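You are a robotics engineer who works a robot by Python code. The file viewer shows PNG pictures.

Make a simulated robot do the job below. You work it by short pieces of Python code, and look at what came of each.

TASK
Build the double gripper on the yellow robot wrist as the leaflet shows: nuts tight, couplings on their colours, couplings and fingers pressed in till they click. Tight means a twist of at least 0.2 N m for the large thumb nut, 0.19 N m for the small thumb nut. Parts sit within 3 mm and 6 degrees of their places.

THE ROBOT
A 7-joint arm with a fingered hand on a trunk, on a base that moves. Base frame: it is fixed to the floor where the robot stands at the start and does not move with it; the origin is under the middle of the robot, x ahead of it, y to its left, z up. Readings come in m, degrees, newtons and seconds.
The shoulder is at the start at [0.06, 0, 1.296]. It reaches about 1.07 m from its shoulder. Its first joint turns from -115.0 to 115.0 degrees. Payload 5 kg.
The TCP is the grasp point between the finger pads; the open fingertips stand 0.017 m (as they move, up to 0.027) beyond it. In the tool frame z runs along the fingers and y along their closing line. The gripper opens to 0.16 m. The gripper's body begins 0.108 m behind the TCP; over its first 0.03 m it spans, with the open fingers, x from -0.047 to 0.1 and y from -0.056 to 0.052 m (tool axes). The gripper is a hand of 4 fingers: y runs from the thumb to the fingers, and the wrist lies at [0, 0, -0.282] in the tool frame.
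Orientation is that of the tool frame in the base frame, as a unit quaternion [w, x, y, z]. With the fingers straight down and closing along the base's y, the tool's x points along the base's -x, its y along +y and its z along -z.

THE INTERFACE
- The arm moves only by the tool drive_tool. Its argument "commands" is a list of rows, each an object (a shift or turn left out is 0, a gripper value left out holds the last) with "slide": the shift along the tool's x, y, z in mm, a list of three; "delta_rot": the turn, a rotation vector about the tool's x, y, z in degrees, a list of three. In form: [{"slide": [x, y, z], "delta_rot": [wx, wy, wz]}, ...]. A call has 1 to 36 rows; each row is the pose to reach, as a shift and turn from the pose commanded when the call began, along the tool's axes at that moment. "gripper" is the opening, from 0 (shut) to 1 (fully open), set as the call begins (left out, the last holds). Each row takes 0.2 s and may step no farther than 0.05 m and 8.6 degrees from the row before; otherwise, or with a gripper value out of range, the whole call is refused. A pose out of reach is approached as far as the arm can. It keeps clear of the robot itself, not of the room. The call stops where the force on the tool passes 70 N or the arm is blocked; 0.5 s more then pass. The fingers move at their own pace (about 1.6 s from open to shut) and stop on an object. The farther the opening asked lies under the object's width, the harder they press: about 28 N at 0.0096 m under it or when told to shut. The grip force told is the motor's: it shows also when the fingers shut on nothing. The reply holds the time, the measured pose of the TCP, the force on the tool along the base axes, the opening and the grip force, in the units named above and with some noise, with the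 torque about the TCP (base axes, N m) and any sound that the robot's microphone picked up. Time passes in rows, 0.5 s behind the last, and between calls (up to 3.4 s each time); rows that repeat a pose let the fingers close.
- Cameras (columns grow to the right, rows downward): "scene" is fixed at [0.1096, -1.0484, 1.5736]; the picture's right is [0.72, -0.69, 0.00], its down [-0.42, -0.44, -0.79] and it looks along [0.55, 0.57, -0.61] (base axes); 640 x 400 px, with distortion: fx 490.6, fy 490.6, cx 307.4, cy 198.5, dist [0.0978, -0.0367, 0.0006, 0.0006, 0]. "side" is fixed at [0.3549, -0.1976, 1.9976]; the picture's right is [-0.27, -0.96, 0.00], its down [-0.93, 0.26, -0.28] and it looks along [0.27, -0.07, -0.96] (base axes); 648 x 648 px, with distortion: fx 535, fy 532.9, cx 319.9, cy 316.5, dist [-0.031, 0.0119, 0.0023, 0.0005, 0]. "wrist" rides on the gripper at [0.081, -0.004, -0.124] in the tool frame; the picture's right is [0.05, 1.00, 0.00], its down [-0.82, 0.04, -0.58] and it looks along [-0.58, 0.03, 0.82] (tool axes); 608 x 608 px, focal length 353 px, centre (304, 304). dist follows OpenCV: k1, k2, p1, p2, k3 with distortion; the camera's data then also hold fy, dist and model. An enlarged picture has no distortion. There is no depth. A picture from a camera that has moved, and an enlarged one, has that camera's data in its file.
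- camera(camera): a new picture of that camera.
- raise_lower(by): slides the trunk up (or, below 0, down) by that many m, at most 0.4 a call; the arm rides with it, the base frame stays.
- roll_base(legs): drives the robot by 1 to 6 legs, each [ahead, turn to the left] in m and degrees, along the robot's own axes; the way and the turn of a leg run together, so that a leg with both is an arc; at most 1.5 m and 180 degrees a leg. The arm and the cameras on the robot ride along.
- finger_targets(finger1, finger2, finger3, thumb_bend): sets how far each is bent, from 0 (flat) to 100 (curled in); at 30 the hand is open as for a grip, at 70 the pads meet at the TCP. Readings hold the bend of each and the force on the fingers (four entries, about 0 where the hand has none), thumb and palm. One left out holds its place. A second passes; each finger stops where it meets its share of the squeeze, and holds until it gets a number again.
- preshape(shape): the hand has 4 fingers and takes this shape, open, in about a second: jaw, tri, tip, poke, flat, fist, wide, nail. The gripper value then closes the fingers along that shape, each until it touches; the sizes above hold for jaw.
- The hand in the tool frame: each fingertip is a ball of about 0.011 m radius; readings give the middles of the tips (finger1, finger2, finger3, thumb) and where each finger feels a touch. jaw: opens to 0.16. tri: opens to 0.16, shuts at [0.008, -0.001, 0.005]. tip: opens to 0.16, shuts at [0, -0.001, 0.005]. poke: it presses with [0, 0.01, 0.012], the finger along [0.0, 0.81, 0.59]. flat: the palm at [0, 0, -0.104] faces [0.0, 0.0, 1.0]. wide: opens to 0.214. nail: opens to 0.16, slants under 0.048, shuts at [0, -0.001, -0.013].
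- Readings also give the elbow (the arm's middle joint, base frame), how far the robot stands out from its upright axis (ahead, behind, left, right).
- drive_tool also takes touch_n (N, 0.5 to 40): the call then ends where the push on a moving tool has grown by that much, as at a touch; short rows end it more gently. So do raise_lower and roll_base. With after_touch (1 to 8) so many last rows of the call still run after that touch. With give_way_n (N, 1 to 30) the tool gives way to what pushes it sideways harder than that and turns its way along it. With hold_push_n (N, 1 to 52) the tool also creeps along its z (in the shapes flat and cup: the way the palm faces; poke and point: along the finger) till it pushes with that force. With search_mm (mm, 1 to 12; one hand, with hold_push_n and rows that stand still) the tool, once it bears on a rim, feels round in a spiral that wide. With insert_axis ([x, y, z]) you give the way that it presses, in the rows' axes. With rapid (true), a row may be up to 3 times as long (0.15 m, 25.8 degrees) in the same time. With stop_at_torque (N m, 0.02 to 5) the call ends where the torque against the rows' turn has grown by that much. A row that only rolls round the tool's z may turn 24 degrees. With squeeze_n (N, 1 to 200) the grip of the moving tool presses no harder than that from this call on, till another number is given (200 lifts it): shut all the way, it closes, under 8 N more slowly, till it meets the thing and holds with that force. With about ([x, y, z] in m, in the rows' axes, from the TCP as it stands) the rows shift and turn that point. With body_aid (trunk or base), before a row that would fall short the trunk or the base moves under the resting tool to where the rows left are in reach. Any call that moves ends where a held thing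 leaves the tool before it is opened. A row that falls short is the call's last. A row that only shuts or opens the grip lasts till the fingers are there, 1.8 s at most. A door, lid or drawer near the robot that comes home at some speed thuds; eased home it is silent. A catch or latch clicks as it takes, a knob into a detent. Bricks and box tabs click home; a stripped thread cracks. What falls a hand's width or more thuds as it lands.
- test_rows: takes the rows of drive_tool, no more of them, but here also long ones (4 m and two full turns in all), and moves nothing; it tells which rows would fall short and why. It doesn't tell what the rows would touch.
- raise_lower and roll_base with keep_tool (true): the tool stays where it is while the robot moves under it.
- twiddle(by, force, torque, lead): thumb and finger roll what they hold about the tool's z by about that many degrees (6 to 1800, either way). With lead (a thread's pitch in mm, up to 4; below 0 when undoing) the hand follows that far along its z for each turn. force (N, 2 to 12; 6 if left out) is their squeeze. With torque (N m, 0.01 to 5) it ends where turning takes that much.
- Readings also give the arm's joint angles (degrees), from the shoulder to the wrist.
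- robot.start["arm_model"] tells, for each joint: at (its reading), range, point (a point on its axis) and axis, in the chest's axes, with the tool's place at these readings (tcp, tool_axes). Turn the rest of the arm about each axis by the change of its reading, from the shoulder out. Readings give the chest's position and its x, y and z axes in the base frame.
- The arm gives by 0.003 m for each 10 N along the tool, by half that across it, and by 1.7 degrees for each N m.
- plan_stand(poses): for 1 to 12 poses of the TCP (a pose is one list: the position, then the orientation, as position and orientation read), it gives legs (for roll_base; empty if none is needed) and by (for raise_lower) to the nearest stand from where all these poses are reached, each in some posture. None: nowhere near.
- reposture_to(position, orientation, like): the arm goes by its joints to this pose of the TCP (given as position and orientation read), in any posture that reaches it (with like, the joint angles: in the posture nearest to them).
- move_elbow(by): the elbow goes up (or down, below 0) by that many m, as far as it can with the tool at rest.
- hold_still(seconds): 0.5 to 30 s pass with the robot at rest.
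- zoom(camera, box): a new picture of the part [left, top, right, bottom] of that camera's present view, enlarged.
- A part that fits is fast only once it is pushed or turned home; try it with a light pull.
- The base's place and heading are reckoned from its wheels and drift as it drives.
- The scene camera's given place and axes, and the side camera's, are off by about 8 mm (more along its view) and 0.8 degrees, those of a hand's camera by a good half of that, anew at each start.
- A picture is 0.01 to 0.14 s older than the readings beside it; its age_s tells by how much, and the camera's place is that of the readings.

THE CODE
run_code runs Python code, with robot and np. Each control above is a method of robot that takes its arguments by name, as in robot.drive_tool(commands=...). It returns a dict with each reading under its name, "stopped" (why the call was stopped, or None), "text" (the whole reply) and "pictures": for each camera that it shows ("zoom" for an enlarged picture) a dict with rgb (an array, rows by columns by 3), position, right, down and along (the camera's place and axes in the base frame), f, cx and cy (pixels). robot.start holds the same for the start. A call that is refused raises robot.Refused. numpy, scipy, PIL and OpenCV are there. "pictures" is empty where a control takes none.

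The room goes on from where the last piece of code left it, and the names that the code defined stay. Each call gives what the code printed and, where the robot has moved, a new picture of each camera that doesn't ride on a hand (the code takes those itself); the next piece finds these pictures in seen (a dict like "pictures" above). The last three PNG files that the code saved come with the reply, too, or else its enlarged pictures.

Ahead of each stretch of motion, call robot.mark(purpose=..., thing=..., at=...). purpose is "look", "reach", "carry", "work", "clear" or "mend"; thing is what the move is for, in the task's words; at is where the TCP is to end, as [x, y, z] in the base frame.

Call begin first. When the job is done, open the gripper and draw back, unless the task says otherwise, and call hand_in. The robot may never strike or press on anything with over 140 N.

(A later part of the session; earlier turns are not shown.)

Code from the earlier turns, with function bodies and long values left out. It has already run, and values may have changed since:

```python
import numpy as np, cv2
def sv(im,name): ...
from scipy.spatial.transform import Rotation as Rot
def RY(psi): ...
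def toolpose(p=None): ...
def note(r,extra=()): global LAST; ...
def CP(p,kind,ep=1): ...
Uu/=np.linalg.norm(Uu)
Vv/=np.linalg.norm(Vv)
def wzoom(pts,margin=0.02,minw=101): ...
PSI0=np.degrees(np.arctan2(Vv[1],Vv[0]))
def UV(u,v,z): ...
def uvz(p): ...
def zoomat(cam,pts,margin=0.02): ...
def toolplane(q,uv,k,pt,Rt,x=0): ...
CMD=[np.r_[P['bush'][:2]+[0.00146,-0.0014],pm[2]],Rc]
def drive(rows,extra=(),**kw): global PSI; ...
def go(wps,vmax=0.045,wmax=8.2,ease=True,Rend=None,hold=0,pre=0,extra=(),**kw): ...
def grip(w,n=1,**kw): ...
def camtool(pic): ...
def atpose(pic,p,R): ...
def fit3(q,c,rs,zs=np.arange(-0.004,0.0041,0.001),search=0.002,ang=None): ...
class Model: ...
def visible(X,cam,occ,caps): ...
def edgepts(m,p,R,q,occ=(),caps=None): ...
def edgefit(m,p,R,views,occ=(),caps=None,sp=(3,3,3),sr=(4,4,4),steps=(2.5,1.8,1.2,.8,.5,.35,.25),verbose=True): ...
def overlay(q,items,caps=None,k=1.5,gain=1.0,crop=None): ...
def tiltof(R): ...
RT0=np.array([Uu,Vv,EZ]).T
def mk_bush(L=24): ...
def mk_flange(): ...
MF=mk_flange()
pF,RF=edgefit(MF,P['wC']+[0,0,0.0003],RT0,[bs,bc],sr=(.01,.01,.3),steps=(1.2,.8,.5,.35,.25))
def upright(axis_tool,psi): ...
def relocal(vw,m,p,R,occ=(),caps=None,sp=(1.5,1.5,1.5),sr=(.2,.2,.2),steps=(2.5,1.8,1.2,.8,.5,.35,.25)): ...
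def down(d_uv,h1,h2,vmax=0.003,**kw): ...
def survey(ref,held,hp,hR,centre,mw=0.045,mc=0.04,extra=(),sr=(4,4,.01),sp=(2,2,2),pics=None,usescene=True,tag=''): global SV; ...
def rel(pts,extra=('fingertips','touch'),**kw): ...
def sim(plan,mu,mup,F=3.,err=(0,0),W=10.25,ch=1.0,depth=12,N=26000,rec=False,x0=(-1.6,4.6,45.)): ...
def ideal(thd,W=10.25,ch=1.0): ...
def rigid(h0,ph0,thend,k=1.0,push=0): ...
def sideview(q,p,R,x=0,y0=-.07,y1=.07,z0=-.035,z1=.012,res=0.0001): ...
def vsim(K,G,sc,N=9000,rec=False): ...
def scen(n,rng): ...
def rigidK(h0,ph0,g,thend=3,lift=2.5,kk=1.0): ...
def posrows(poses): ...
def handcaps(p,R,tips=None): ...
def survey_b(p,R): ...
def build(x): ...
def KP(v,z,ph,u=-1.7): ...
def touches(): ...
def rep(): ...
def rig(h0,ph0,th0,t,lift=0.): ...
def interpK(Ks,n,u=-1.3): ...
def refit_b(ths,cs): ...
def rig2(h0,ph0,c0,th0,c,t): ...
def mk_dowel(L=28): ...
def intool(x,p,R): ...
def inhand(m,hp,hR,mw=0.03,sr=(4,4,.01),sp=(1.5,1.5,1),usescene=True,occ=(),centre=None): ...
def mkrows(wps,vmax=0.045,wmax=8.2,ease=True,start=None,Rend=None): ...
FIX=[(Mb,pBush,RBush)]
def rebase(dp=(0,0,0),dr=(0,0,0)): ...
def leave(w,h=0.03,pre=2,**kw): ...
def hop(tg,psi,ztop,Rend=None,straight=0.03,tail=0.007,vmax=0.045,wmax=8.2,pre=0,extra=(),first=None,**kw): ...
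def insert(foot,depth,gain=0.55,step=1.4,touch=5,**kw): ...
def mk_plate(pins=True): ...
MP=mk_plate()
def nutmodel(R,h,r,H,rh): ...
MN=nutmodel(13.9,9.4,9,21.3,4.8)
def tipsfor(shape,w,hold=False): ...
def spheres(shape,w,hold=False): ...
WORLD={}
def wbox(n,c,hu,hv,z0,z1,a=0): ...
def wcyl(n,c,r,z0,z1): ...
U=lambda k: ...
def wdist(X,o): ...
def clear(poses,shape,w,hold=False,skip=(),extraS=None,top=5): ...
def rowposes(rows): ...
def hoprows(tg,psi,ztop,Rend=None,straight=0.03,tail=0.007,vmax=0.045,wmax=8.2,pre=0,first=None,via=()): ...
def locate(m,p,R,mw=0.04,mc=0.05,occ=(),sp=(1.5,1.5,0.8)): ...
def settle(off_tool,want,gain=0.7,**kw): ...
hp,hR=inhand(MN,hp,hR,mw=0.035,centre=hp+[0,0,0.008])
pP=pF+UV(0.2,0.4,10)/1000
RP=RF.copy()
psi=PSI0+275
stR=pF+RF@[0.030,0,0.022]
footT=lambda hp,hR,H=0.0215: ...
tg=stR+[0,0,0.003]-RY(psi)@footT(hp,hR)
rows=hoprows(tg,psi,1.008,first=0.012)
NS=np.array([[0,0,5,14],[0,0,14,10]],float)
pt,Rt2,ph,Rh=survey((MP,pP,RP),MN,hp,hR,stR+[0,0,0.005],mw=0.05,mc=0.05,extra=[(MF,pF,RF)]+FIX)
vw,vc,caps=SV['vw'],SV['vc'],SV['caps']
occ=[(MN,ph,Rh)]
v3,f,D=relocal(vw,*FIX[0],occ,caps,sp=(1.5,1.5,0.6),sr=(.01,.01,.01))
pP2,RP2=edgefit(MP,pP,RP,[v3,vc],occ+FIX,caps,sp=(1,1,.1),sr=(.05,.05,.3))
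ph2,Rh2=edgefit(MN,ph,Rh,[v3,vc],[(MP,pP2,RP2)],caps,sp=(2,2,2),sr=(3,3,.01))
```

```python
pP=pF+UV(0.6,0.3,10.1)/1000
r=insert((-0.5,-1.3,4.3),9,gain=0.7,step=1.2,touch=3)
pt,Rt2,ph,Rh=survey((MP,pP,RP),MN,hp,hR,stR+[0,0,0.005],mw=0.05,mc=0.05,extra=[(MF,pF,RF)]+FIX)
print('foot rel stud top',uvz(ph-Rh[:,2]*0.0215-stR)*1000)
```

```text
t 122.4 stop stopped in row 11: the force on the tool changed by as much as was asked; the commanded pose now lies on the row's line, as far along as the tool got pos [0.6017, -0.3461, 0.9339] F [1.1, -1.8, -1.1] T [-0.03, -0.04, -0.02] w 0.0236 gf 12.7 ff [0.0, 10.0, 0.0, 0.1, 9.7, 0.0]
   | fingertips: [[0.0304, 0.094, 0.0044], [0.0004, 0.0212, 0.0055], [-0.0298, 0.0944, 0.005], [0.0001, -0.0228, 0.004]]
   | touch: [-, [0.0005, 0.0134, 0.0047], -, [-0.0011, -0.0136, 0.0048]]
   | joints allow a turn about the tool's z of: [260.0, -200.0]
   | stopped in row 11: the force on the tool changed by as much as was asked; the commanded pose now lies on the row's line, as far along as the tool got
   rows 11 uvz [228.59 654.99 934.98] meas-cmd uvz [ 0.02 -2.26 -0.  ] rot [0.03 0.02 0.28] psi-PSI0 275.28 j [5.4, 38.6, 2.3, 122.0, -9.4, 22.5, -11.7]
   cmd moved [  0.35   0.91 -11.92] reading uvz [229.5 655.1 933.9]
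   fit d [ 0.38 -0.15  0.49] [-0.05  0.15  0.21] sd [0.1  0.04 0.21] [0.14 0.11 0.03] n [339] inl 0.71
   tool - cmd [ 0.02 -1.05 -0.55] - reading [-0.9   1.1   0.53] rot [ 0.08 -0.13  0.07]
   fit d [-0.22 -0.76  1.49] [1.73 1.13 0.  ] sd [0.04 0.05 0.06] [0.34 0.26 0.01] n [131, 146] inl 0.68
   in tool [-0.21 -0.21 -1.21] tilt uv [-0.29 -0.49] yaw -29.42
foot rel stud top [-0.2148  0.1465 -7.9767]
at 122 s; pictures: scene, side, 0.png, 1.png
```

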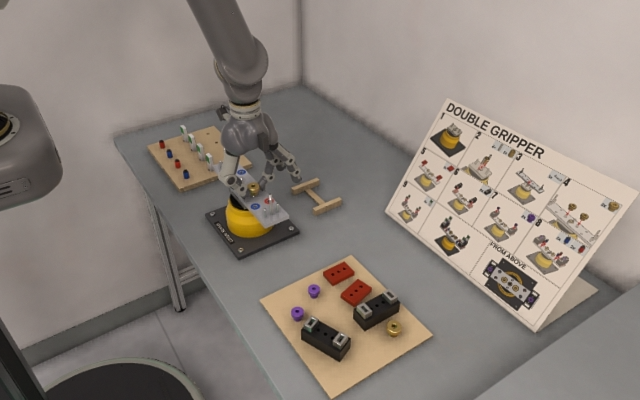

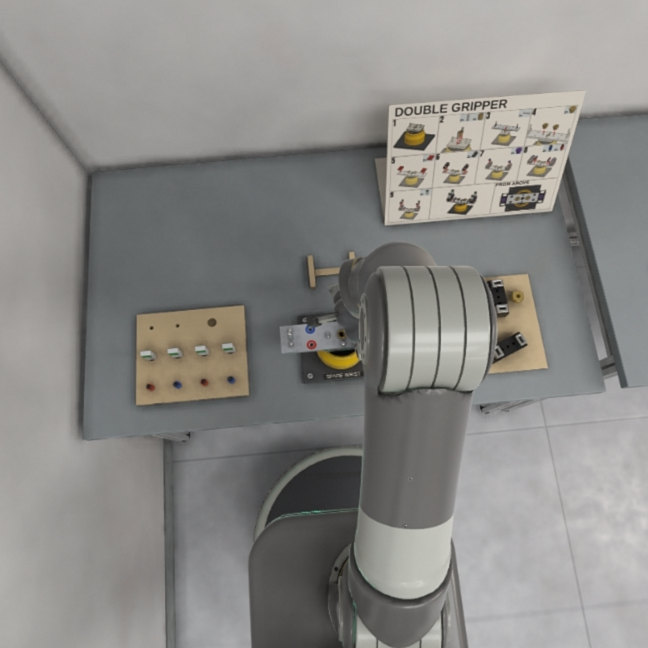

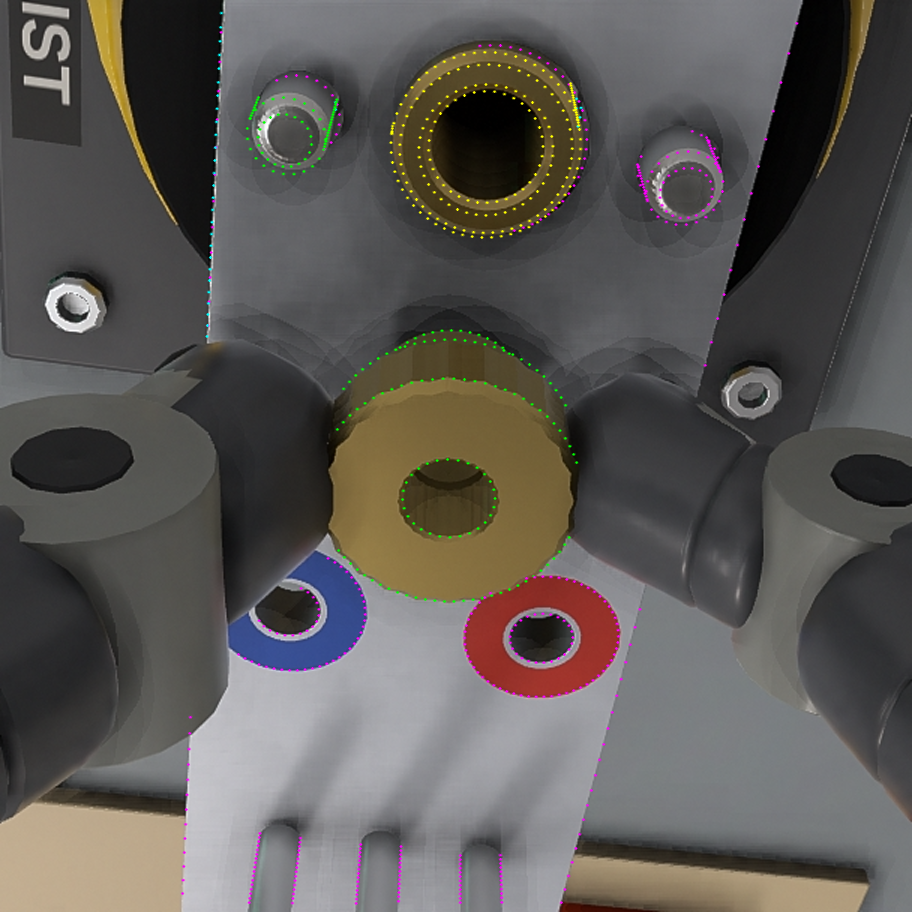

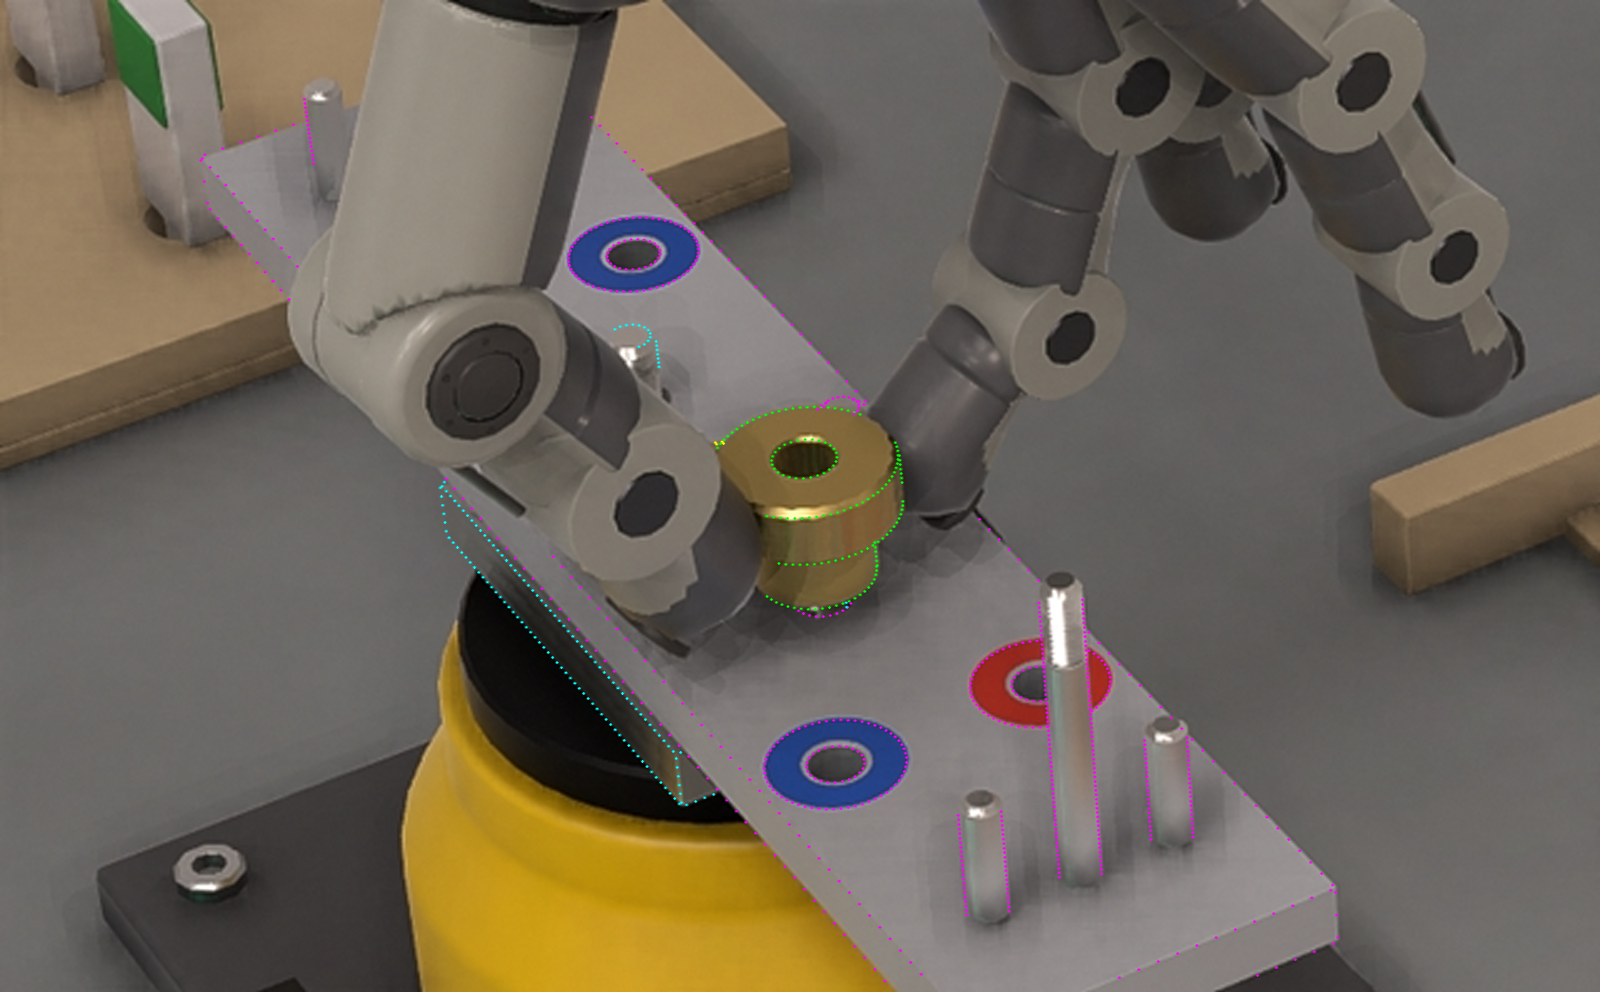

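```python
robot.mark(purpose='work',thing='large thumb nut',at=[float(x) for x in CMD[0]-[0,0,0.004]])
r=robot.twiddle(by=400,force=7,torque=0.27,lead=1.25);note(r);print(r['text'])
def nutpose(m,top,mw=0.05):
    pt=np.array(LAST['position'])+[0,0,0.001];z=wzoom([top],mw);zc=zoomat('scene',[top],0.05);Rt=toolpose(z)[1]
    vw=atpose(z,pt,Rt);vc=CP(zc,'scene');caps=handcaps(pt,Rt);it=[(m,top,RT0)]
    vw2,f,D=relocal(vw,MP,pP,RP,it+FIX+SET,caps);pt2=f(pt);Rt2=D@Rt
    p,R=edgefit(m,top,RT0,[vw2,vc],[(MP,pP,RP)]+SET,caps,sp=(1.5,1.5,3),sr=(1,1,.01))
    al=[(m,p,R),(MP,pP,RP)]+FIX+SET
    sv(overlay(vw2,al,caps),'0.png');sv(overlay(vc,al,caps,k=2.5),'1.png')
    print('   nut top rel flange',(uvz(p-pF)*1000).round(2),'tilt',tiltof(R),'in tool',intool(p,pt2,Rt2),'tool rot',uvz(np.degrees(Rot.from_matrix(Rt2@CMD[1].T).as_rotvec())).round(2))
    return p,R
SET=[]
ph,Rh=nutpose(MN,ph-[0,0,0.001])
```

```text
t 148.4 stop the grip shut on nothing pos [0.6034, -0.3456, 0.9349] F [-0.2, -1.8, 0.6] T [0.06, 0.02, -0.01] w 0.0316 gf 6.8 ff [0.0, 6.9, 0.0, 0.0, 6.7, 0.0]
   | mean force: [0.21, -0.36, 0.21]
   | touch: [-, [-0.0004, 0.0128, 0.0058], -, [0.0008, -0.0386, 0.018]]
   | fingers rolled: 240.0
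   | strokes: 2
   | stopped: the grip shut on nothing
time: 148.4
position: [0.6034, -0.3456, 0.9349]
orientation: [-0.004, 0.978, 0.21, 0.002]
ft_force: [-0.2, -1.8, 0.6]
mean force: [0.21, -0.36, 0.21]
ft_torque: [0.06, 0.02, -0.01]
grip_width: 0.0316
grip_force: 6.8
shape: tip
bend: [27.0, 65.0, 27.0, 59.0]
finger forces: [0.0, 6.9, 0.0, 0.0, 6.7, 0.0]
fingertips: [[0.0304, 0.094, 0.0044], [-0.0002, 0.0212, 0.0054], [-0.0303, 0.0946, 0.0052], [0.0001, -0.0334, 0.0039]]
touch: [-, [-0.0004, 0.0128, 0.0058], -, [0.0008, -0.0386, 0.018]]
joint angles: [-7.1, 39.2, -11.8, 121.8, 16.3, 24.4, 25.0]
elbow: [0.449, -0.2629, 1.5724]
trunk travel left (down, up): [-0.904, 0.086]
robot x, y, heading: [0.117, -0.2239, -11.7]
stands out: [0.596, 0.302, 0.345, 0.345]
chest position: [0.118, -0.223, 1.2947]
chest axes: [[0.9804, -0.1969, -0.0001], [0.1969, 0.9804, 0.0], [0.0001, 0.0, 1.0]]
fingers rolled: 240.0
strokes: 2
stopped: the grip shut on nothing
   fit d [0.13 0.19 0.24] [-0.21 -0.02  0.08] sd [0.06 0.08 0.2 ] [0.13 0.12 0.05] n [294] inl 0.72
   fit d [ 0.11 -0.32  0.45] [0.36 0.06 0.  ] sd [0.05 0.05 0.06] [0.31 0.33 0.01] n [156, 166] inl 0.55
   nut top rel flange [29.79 -0.37 34.97] tilt [ 0.06 -0.36] in tool [-0.76 -0.08  0.56] tool rot [ -0.29   0.56 -60.21]
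at 151 s; pictures: scene, side, 0.png, 1.png
```

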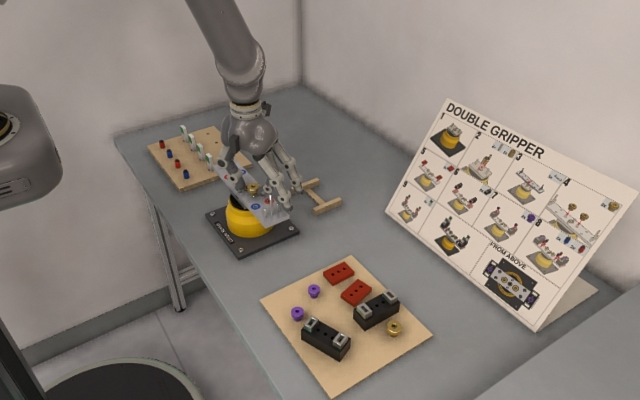

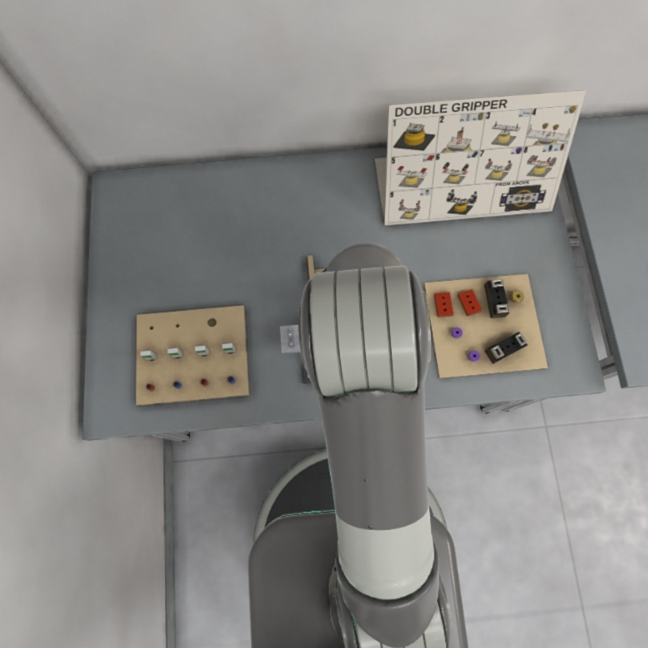

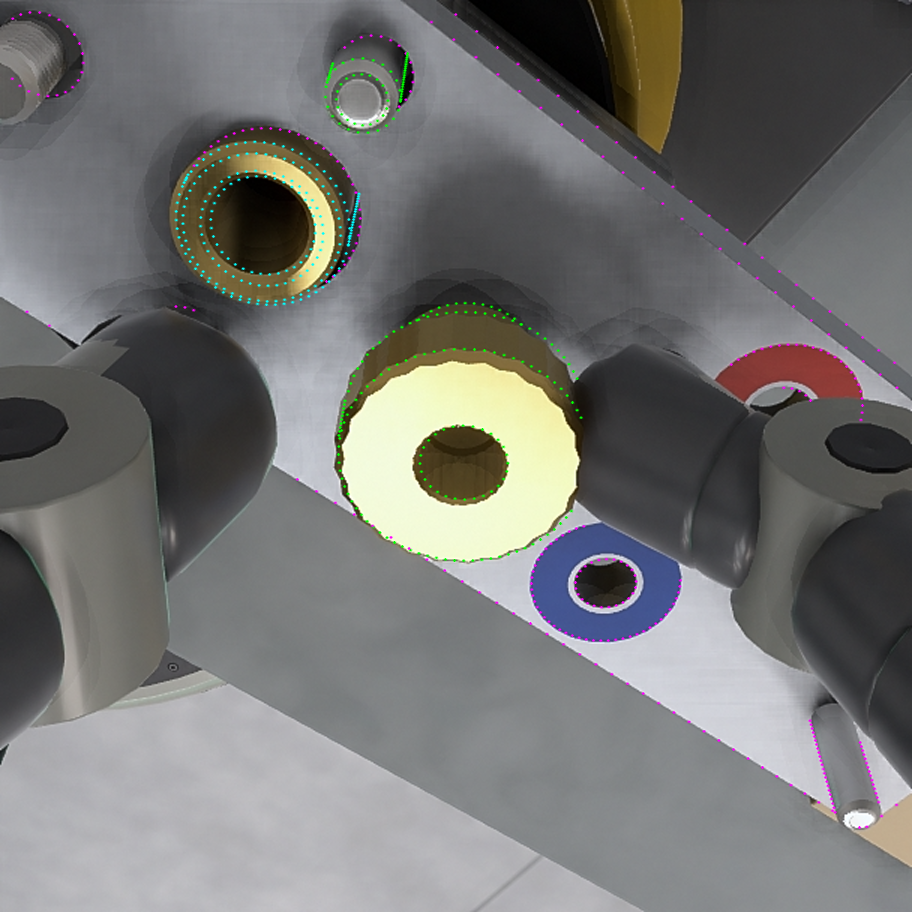

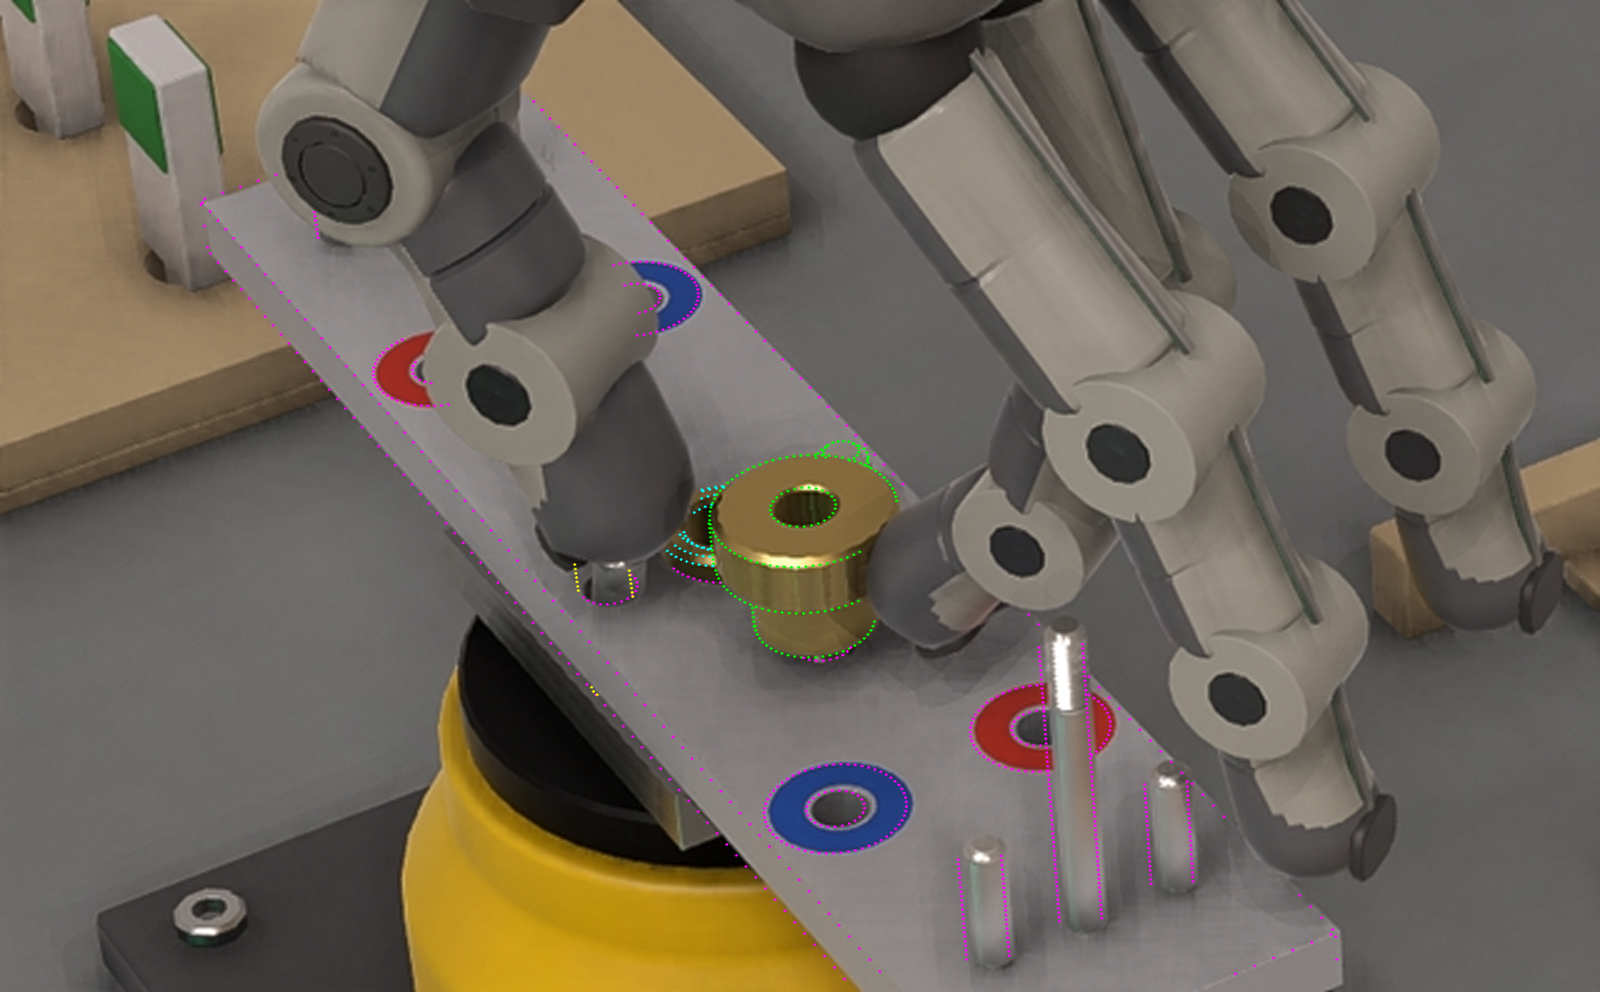

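```python
pt,Rt=toolpose()
CMD[:]=[ph-RY(PSI0+215)@(np.array([-0.76,-0.08,0.56])/1000),RY(PSI0+215)];PSI=PSI0+215
robot.mark(purpose='mend',thing='large thumb nut',at=[float(x) for x in CMD[0]])
rows=[dict(slide=[0,0,0]),dict(slide=[0,0,-4]),dict(slide=[0,0,-8])]+[dict(slide=[0,0,-8],delta_rot=[0,0,-a]) for a in(12,34,56,78,88)]+[dict(slide=[0,0,z],delta_rot=[0,0,-88]) for z in(-3.5,0.3)]
r=drive(rows,('fingertips','touch'),gripper=0.048/0.16)
ph,Rh=nutpose(MN,ph)
```

```text
t 156.9 stop None pos [0.6027, -0.3451, 0.9337] F [0.4, -0.2, 0.6] T [-0.01, 0.01, 0.04] w 0.0479 gf 0.0 ff [0.1, 0.0, 0.0, 0.1, 0.0, 0.0]
   | fingertips: [[0.0295, 0.1245, -0.0157], [-0.0003, 0.0334, 0.0055], [-0.0302, 0.124, -0.0154], [0.0003, -0.0369, 0.0039]]
   | joints allow a turn about the tool's z of: [290.0, -170.0]
   rows 10 uvz [227.59 658.89 935.24] meas-cmd uvz [-0.96  2.52 -0.11] rot [-0.05  0.55 -0.08] psi-PSI0 302.91 j [9.8, 38.9, 7.0, 121.7, -16.4, 23.1, -33.8]
   fit d [ 0.72 -0.51 -0.44] [-0.22 -0.17  0.14] sd [0.09 0.06 0.22] [0.11 0.1  0.03] n [402] inl 0.83
   fit d [-0.03 -0.24 -0.33] [ 0.23  0.13 -0.  ] sd [0.04 0.05 0.07] [0.34 0.26 0.01] n [179, 165] inl 0.44
   nut top rel flange [29.76 -0.61 34.64] tilt [ 0.13 -0.23] in tool [-0.6  -1.33  0.28] tool rot [ 0.17  0.71 -0.23]
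at 157 s; pictures: scene, side, 0.png, 1.png
```

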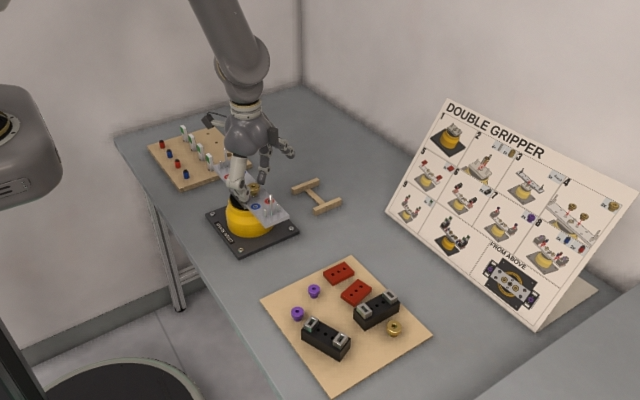

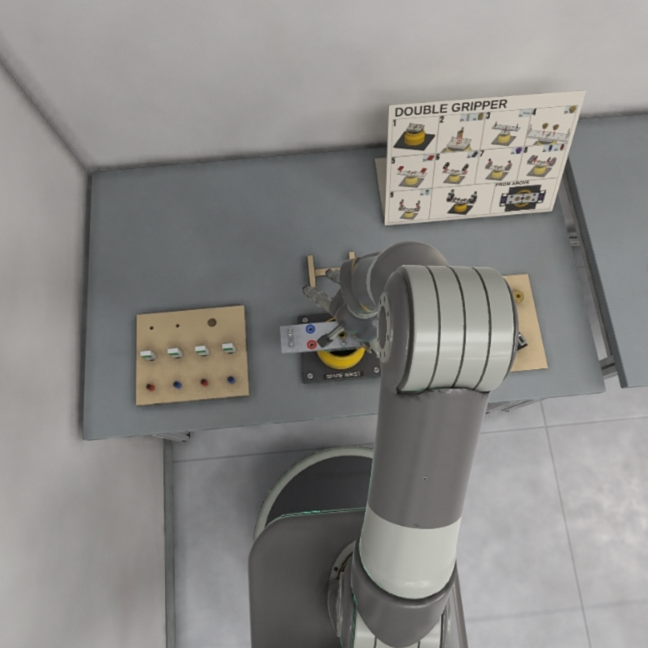

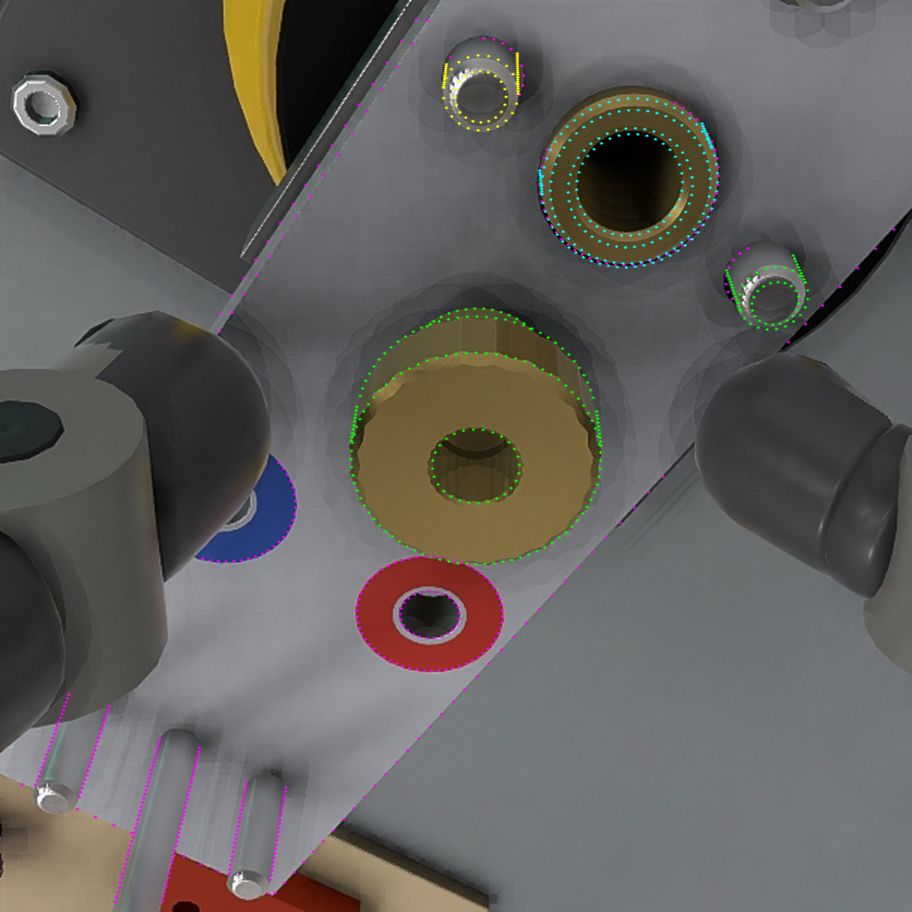

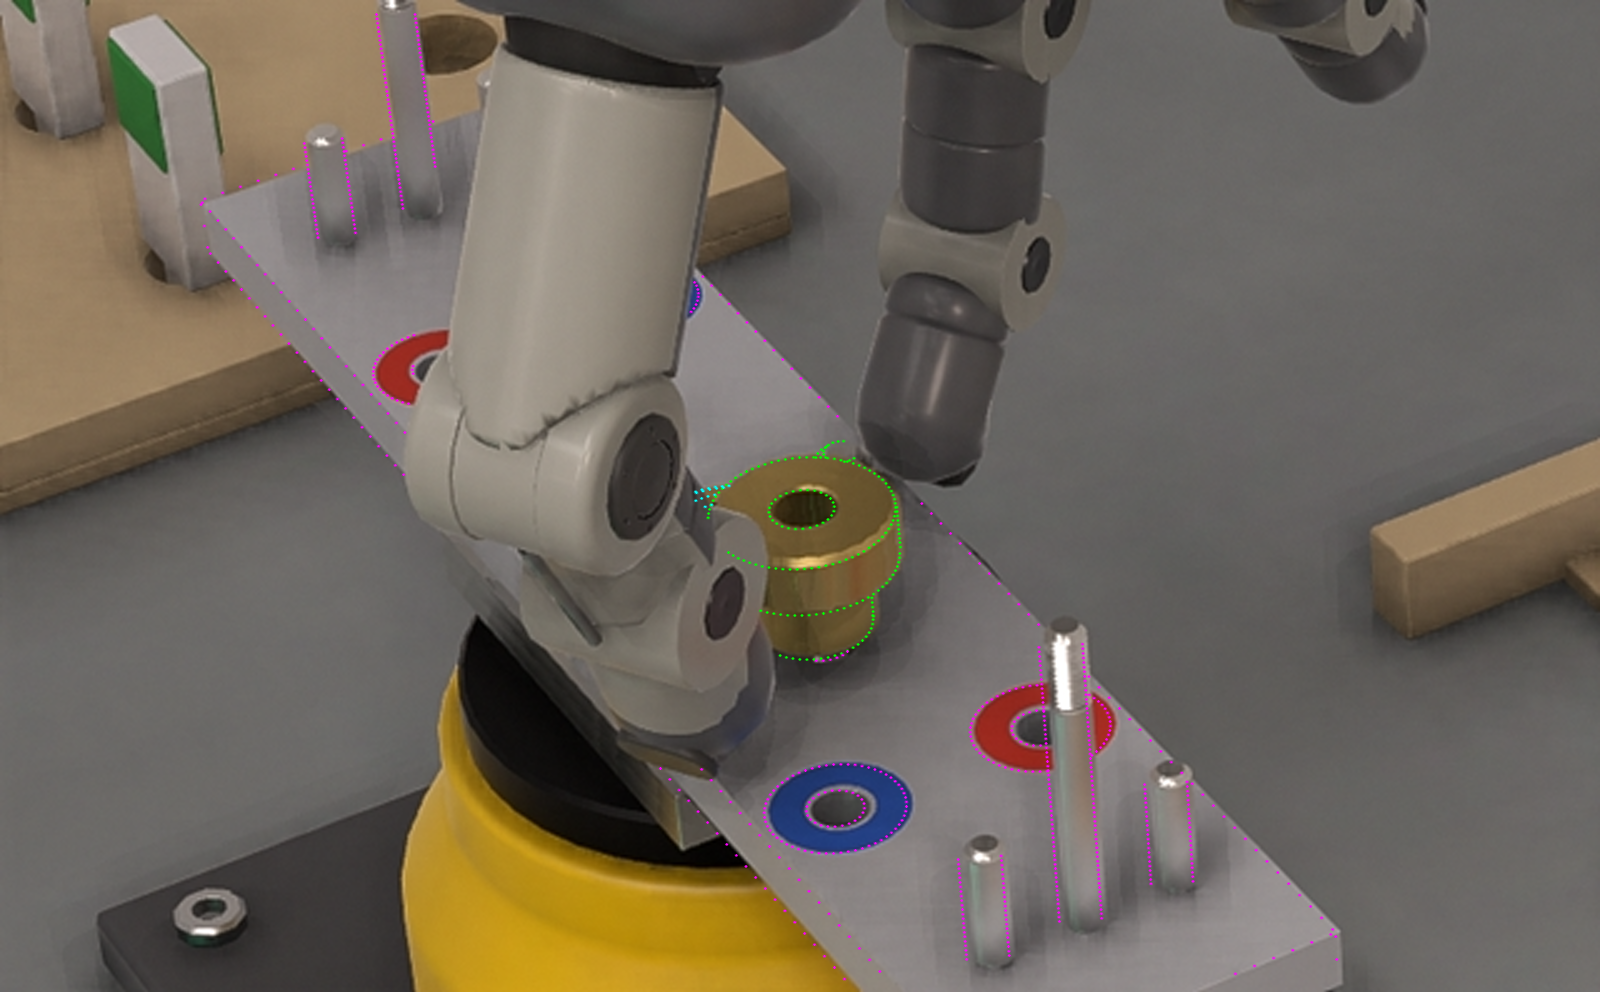

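```python
import io,contextlib
def quiet(f,*a,**k):
    with contextlib.redirect_stdout(io.StringIO()): return f(*a,**k)
def say(tag,r):
    print(tag,'t',r['time'],'stop',r['stopped'],'psi',round(PSI-PSI0,1),'F',r['ft_force'],'Tz',r['ft_torque'][2],'w',r['grip_width'],'ff',r['finger forces'] if 'finger forces' in r else '', 'touch',[None if t is None else (np.array(t)*1000).round(0).tolist() for t in touches()][1::2])
def stroke(ang,sq=10,tq=0.2,step=22,w=0.012):
    n=int(np.ceil(ang/step-1e-6));rows=[dict(slide=[0,0,0])]+[dict(delta_rot=[0,0,float(a)]) for a in np.linspace(0,ang,n+1)[1:]]
    r=quiet(drive,rows,gripper=w/0.16,squeeze_n=sq,stop_at_torque=tq);say('turn',r);return r
def back(psi,dz,w):
    ang=psi-PSI;n=int(np.ceil(abs(ang)/22-1e-6));rows=[dict(slide=[0,0,0])]+[dict(delta_rot=[0,0,-float(a)]) for a in np.linspace(0,ang,n+1)[1:]]
    if dz: rows.append(dict(slide=[0,0,dz],delta_rot=[0,0,-float(ang)]))
    r=quiet(drive,rows,gripper=w/0.16);say('back',r);return r
robot.mark(purpose='work',thing='large thumb nut',at=[float(x) for x in np.r_[CMD[0][:2],0.9325]])
print(LAST.keys())
for i in range(3):
    r=stroke(66)
    if r['stopped']: break
    r=back(PSI0+303,0.7 if i==2 else 0,0.034)
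    if r['stopped']: break
ph,Rh=nutpose(MN,ph-[0,0,0.0007])
```

```text
dict_keys(['stopped', 'text', 'time', 'position', 'orientation', 'ft_force', 'ft_torque', 'grip_width', 'grip_force', 'shape', 'bend', 'finger forces', 'fingertips', 'joint angles', 'elbow', "joints allow a turn about the tool's z of", 'trunk travel left (down, up)', 'robot x, y, heading', 'stands out', 'chest position', 'chest axes', 'pictures'])
turn t 159.2 stop None psi 237.0 F [-0.3, -0.6, 0.8] Tz 0.03 w 0.0218 ff [0.1, 8.2, 0.0, 0.0, 8.4, 0.0] touch [[0.0, 12.0, 6.0], [-0.0, -15.0, 3.0]]
back t 161.7 stop None psi 303.0 F [-1.4, -0.8, 0.0] Tz 0.02 w 0.0319 ff [0.1, 0.0, 0.0, 0.0, 0.0, 0.0] touch [None, None]
turn t 163.4 stop None psi 237.0 F [-1.6, 1.2, -0.9] Tz 0.02 w 0.0224 ff [0.0, 7.3, 0.0, 0.1, 9.6, 0.0] touch [[2.0, 13.0, 6.0], [-2.0, -15.0, 4.0]]
back t 165.5 stop None psi 303.0 F [-0.5, -0.7, 0.1] Tz 0.03 w 0.0326 ff [0.1, 0.0, 0.0, 0.0, 0.0, 0.1] touch [None, None]
turn t 167.4 stop None psi 237.0 F [-0.1, 1.1, -0.2] Tz 0.02 w 0.025 ff [0.0, 7.4, 0.0, 0.0, 7.9, 0.0] touch [[-1.0, 13.0, 5.0], [2.0, -14.0, 5.0]]
back t 169.4 stop None psi 303.0 F [-0.2, -0.8, -1.1] Tz -0.01 w 0.0337 ff [0.0, 0.0, 0.1, 0.0, 0.1, 0.0] touch [None, None]
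   fit d [ 0.14  0.17 -0.06] [-0.08 -0.09  0.09] sd [0.07 0.06 0.2 ] [0.13 0.1  0.03] n [367] inl 0.86
   fit d [0.08 0.06 0.05] [ 0.19  0.16 -0.  ] sd [0.04 0.04 0.07] [0.34 0.26 0.01] n [179, 138] inl 0.54
   nut top rel flange [29.84 -0.54 34.  ] tilt [ 0.16 -0.19] in tool [-0.78  0.25  0.19] tool rot [-0.22  0.55  0.09]
at 169 s; pictures: scene, side, 0.png, 1.png
```

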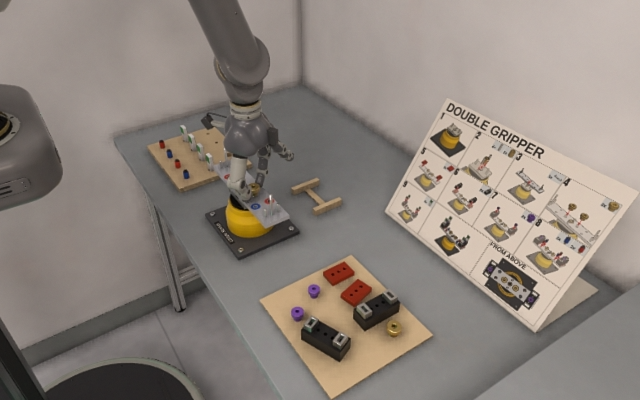

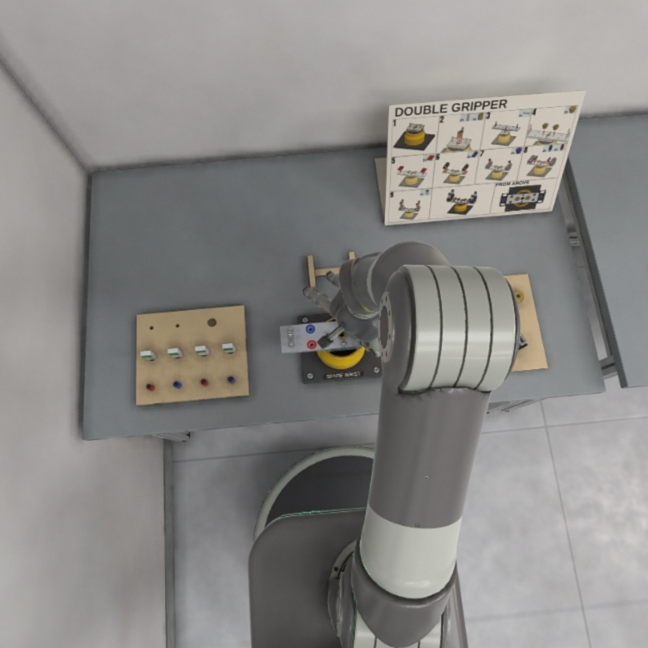

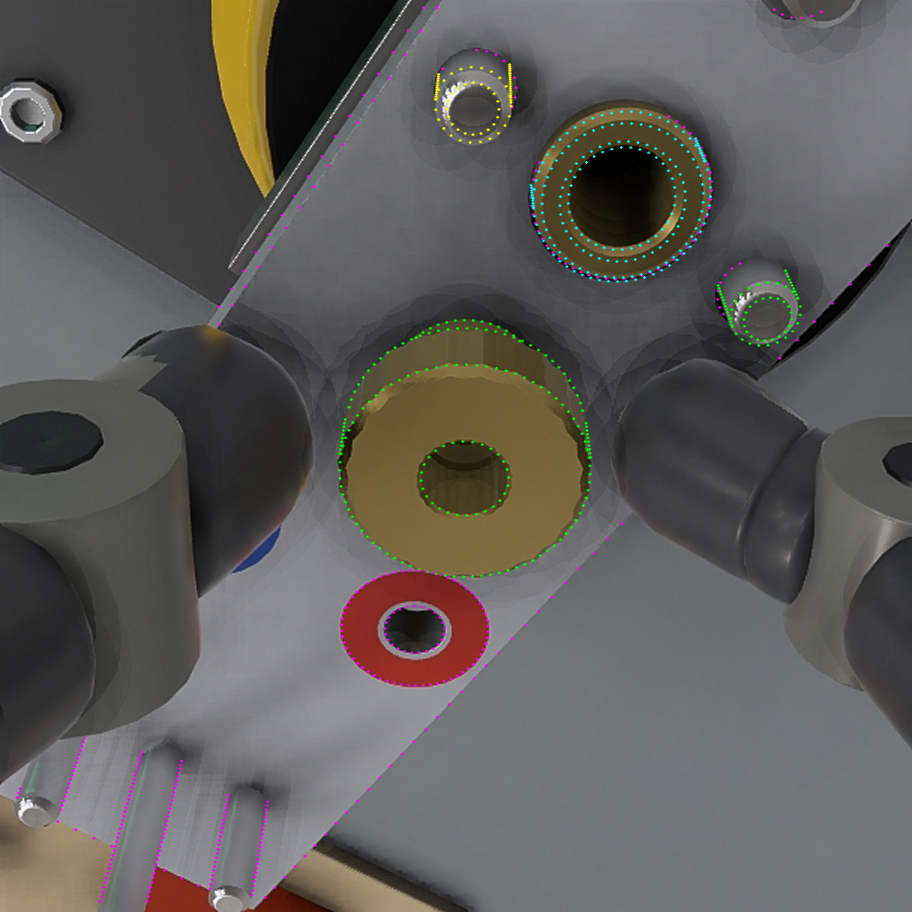

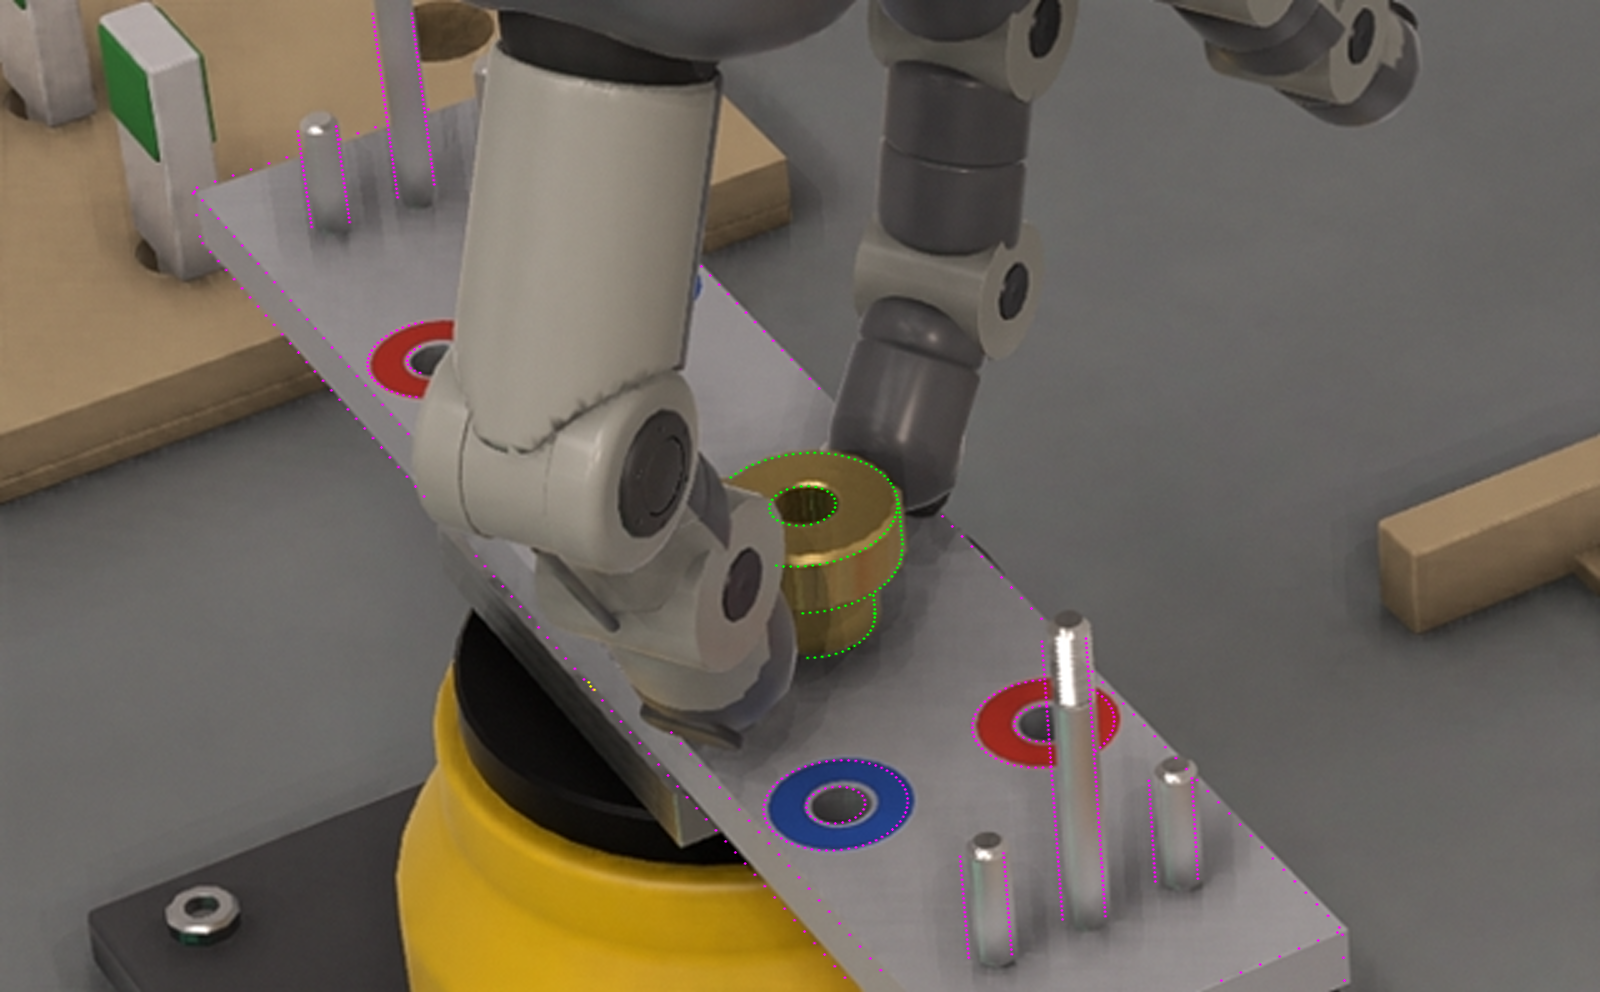

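```python
def rundown(hi,ang,wopen,nmax,pitch=1.25,sq=10,tq=0.12,acc=0.0):
    for i in range(nmax):
        r=stroke(ang,sq=sq,tq=tq)
        if r['stopped'] or abs(r['ft_torque'][2])>0.09: return r
        acc+=pitch*ang/360
        dz=0
        if acc>0.6: dz=round(acc,2);acc=0
        r=back(hi,dz,wopen)
        if r['stopped']: return r
    return None
r=rundown(PSI0+303,66,0.034,12)
if r: print(r['text'])
ph,Rh=nutpose(MN,ph-[0,0,0.002])
```

```text
turn t 171.3 stop None psi 237.0 F [3.2, 2.0, -0.2] Tz 0.03 w 0.0236 ff [0.1, 8.2, 0.0, 0.0, 8.3, 0.1] touch [[1.0, 11.0, 6.0], [-1.0, -14.0, 3.0]]
back t 173.1 stop None psi 303.0 F [-0.2, 0.1, -0.6] Tz 0.01 w 0.0339 ff [0.0, 0.0, 0.1, 0.0, 0.1, 0.0] touch [None, None]
turn t 175.2 stop None psi 237.0 F [-0.9, -0.9, 0.9] Tz 0.03 w 0.0234 ff [0.0, 8.7, 0.0, 0.0, 8.8, 0.0] touch [[-1.0, 14.0, 6.0], [1.0, -14.0, 3.0]]
back t 177.8 stop None psi 303.0 F [0.3, -0.2, 1.0] Tz 0.02 w 0.033 ff [0.1, 0.1, 0.0, 0.0, 0.0, 0.0] touch [None, None]
turn t 180.0 stop None psi 237.0 F [0.7, 2.8, -0.2] Tz 0.02 w 0.0222 ff [0.0, 7.7, 0.0, 0.0, 9.2, 0.1] touch [[0.0, 12.0, 6.0], [0.0, -12.0, 4.0]]
back t 182.3 stop None psi 303.0 F [0.2, 0.1, -0.2] Tz 0.02 w 0.032 ff [0.0, 0.0, 0.0, 0.1, 0.1, 0.0] touch [None, None]
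turn t 184.2 stop None psi 237.0 F [-0.4, 0.4, 0.4] Tz 0.03 w 0.0221 ff [0.1, 8.9, 0.0, 0.0, 10.1, 0.0] touch [[1.0, 15.0, 6.0], [-1.0, -14.0, 4.0]]
back t 186.3 stop None psi 303.0 F [1.0, 0.8, 0.3] Tz -0.02 w 0.0313 ff [0.1, 0.1, 0.1, 0.0, 0.0, 0.1] touch [None, None]
turn t 188.2 stop None psi 237.0 F [-3.6, 0.1, 0.1] Tz 0.05 w 0.022 ff [0.0, 8.4, 0.0, 0.0, 10.2, 0.0] touch [[-1.0, 12.0, 6.0], [1.0, -14.0, 4.0]]
back t 190.3 stop None psi 303.0 F [-0.5, -0.4, -0.1] Tz 0.0 w 0.0336 ff [0.0, 0.0, 0.1, 0.0, 0.0, 0.1] touch [None, None]
turn t 192.4 stop None psi 237.0 F [-1.3, 0.8, -0.5] Tz 0.05 w 0.0228 ff [0.0, 7.1, 0.1, 0.0, 7.6, 0.0] touch [[2.0, 13.0, 6.0], [-2.0, -14.0, 4.0]]
back t 195.5 stop None psi 303.0 F [-0.6, -1.1, -0.5] Tz 0.01 w 0.0332 ff [0.0, 0.0, 0.0, 0.1, 0.0, 0.0] touch [None, None]
turn t 197.3 stop None psi 237.0 F [1.7, 2.1, 0.2] Tz 0.06 w 0.0222 ff [0.1, 8.4, 0.1, 0.0, 8.5, 0.0] touch [[-1.0, 14.0, 6.0], [2.0, -13.0, 4.0]]
back t 199.4 stop None psi 303.0 F [-0.5, 0.0, -0.8] Tz 0.03 w 0.0326 ff [0.1, 0.0, 0.0, 0.0, 0.1, 0.1] touch [None, None]
turn t 201.3 stop None psi 237.0 F [1.3, 0.0, 1.1] Tz 0.01 w 0.021 ff [0.0, 10.0, 0.1, 0.0, 8.3, 0.1] touch [[1.0, 13.0, 6.0], [-1.0, -14.0, 4.0]]
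back t 203.2 stop None psi 303.0 F [-0.3, 0.5, 0.3] Tz 0.0 w 0.0347 ff [0.1, 0.0, 0.0, 0.0, 0.1, 0.0] touch [None, None]
turn t 205.1 stop None psi 237.0 F [0.2, -2.1, -2.1] Tz 0.05 w 0.0255 ff [0.0, 8.2, 0.0, 0.0, 6.5, 0.1] touch [[-2.0, 14.0, 6.0], [1.0, -14.0, 4.0]]
back t 207.2 stop None psi 303.0 F [-0.4, 0.3, 0.4] Tz -0.01 w 0.034 ff [0.0, 0.0, 0.0, 0.0, 0.0, 0.1] touch [None, None]
turn t 209.3 stop None psi 237.0 F [-1.0, 0.9, -0.3] Tz 0.06 w 0.0242 ff [0.0, 7.4, 0.0, 0.0, 8.3, 0.1] touch [[2.0, 12.0, 6.0], [-1.0, -14.0, 3.0]]
back t 211.4 stop None psi 303.0 F [-0.7, 0.3, 0.0] Tz -0.01 w 0.0337 ff [0.0, 0.0, 0.0, 0.0, 0.0, 0.0] touch [None, None]
turn t 212.9 stop None psi 237.0 F [-2.1, -0.6, 0.5] Tz 0.03 w 0.0251 ff [0.0, 7.6, 0.0, 0.1, 7.8, 0.0] touch [[1.0, 14.0, 6.0], [0.0, -14.0, 4.0]]
back t 215.0 stop None psi 303.0 F [-0.1, 0.2, -0.9] Tz -0.01 w 0.0329 ff [0.1, 0.0, 0.0, 0.1, 0.1, 0.1] touch [None, None]
turn t 216.9 stop None psi 237.0 F [0.5, -0.4, -0.5] Tz 0.03 w 0.0234 ff [0.0, 8.1, 0.0, 0.0, 7.6, 0.0] touch [[-0.0, 13.0, 6.0], [-0.0, -13.0, 4.0]]
back t 219.2 stop None psi 303.0 F [0.4, -0.6, -0.5] Tz 0.0 w 0.0337 ff [0.1, 0.0, 0.0, 0.0, 0.1, 0.0] touch [None, None]
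   fit d [0.75 1.51 0.54] [-0.14 -0.14  0.11] sd [0.07 0.07 0.2 ] [0.12 0.09 0.04] n [377] inl 0.86
   fit d [-0.   -0.06 -0.6 ] [0.53 0.25 0.  ] sd [0.04 0.04 0.07] [0.35 0.26 0.01] n [179, 131] inl 0.55
   nut top rel flange [29.84 -0.61 31.39] tilt [ 0.25 -0.53] in tool [ 0.08 -0.29 -0.32] tool rot [ 0.21  0.61 -0.35]
at 219 s; pictures: scene, side, 0.png, 1.png
```

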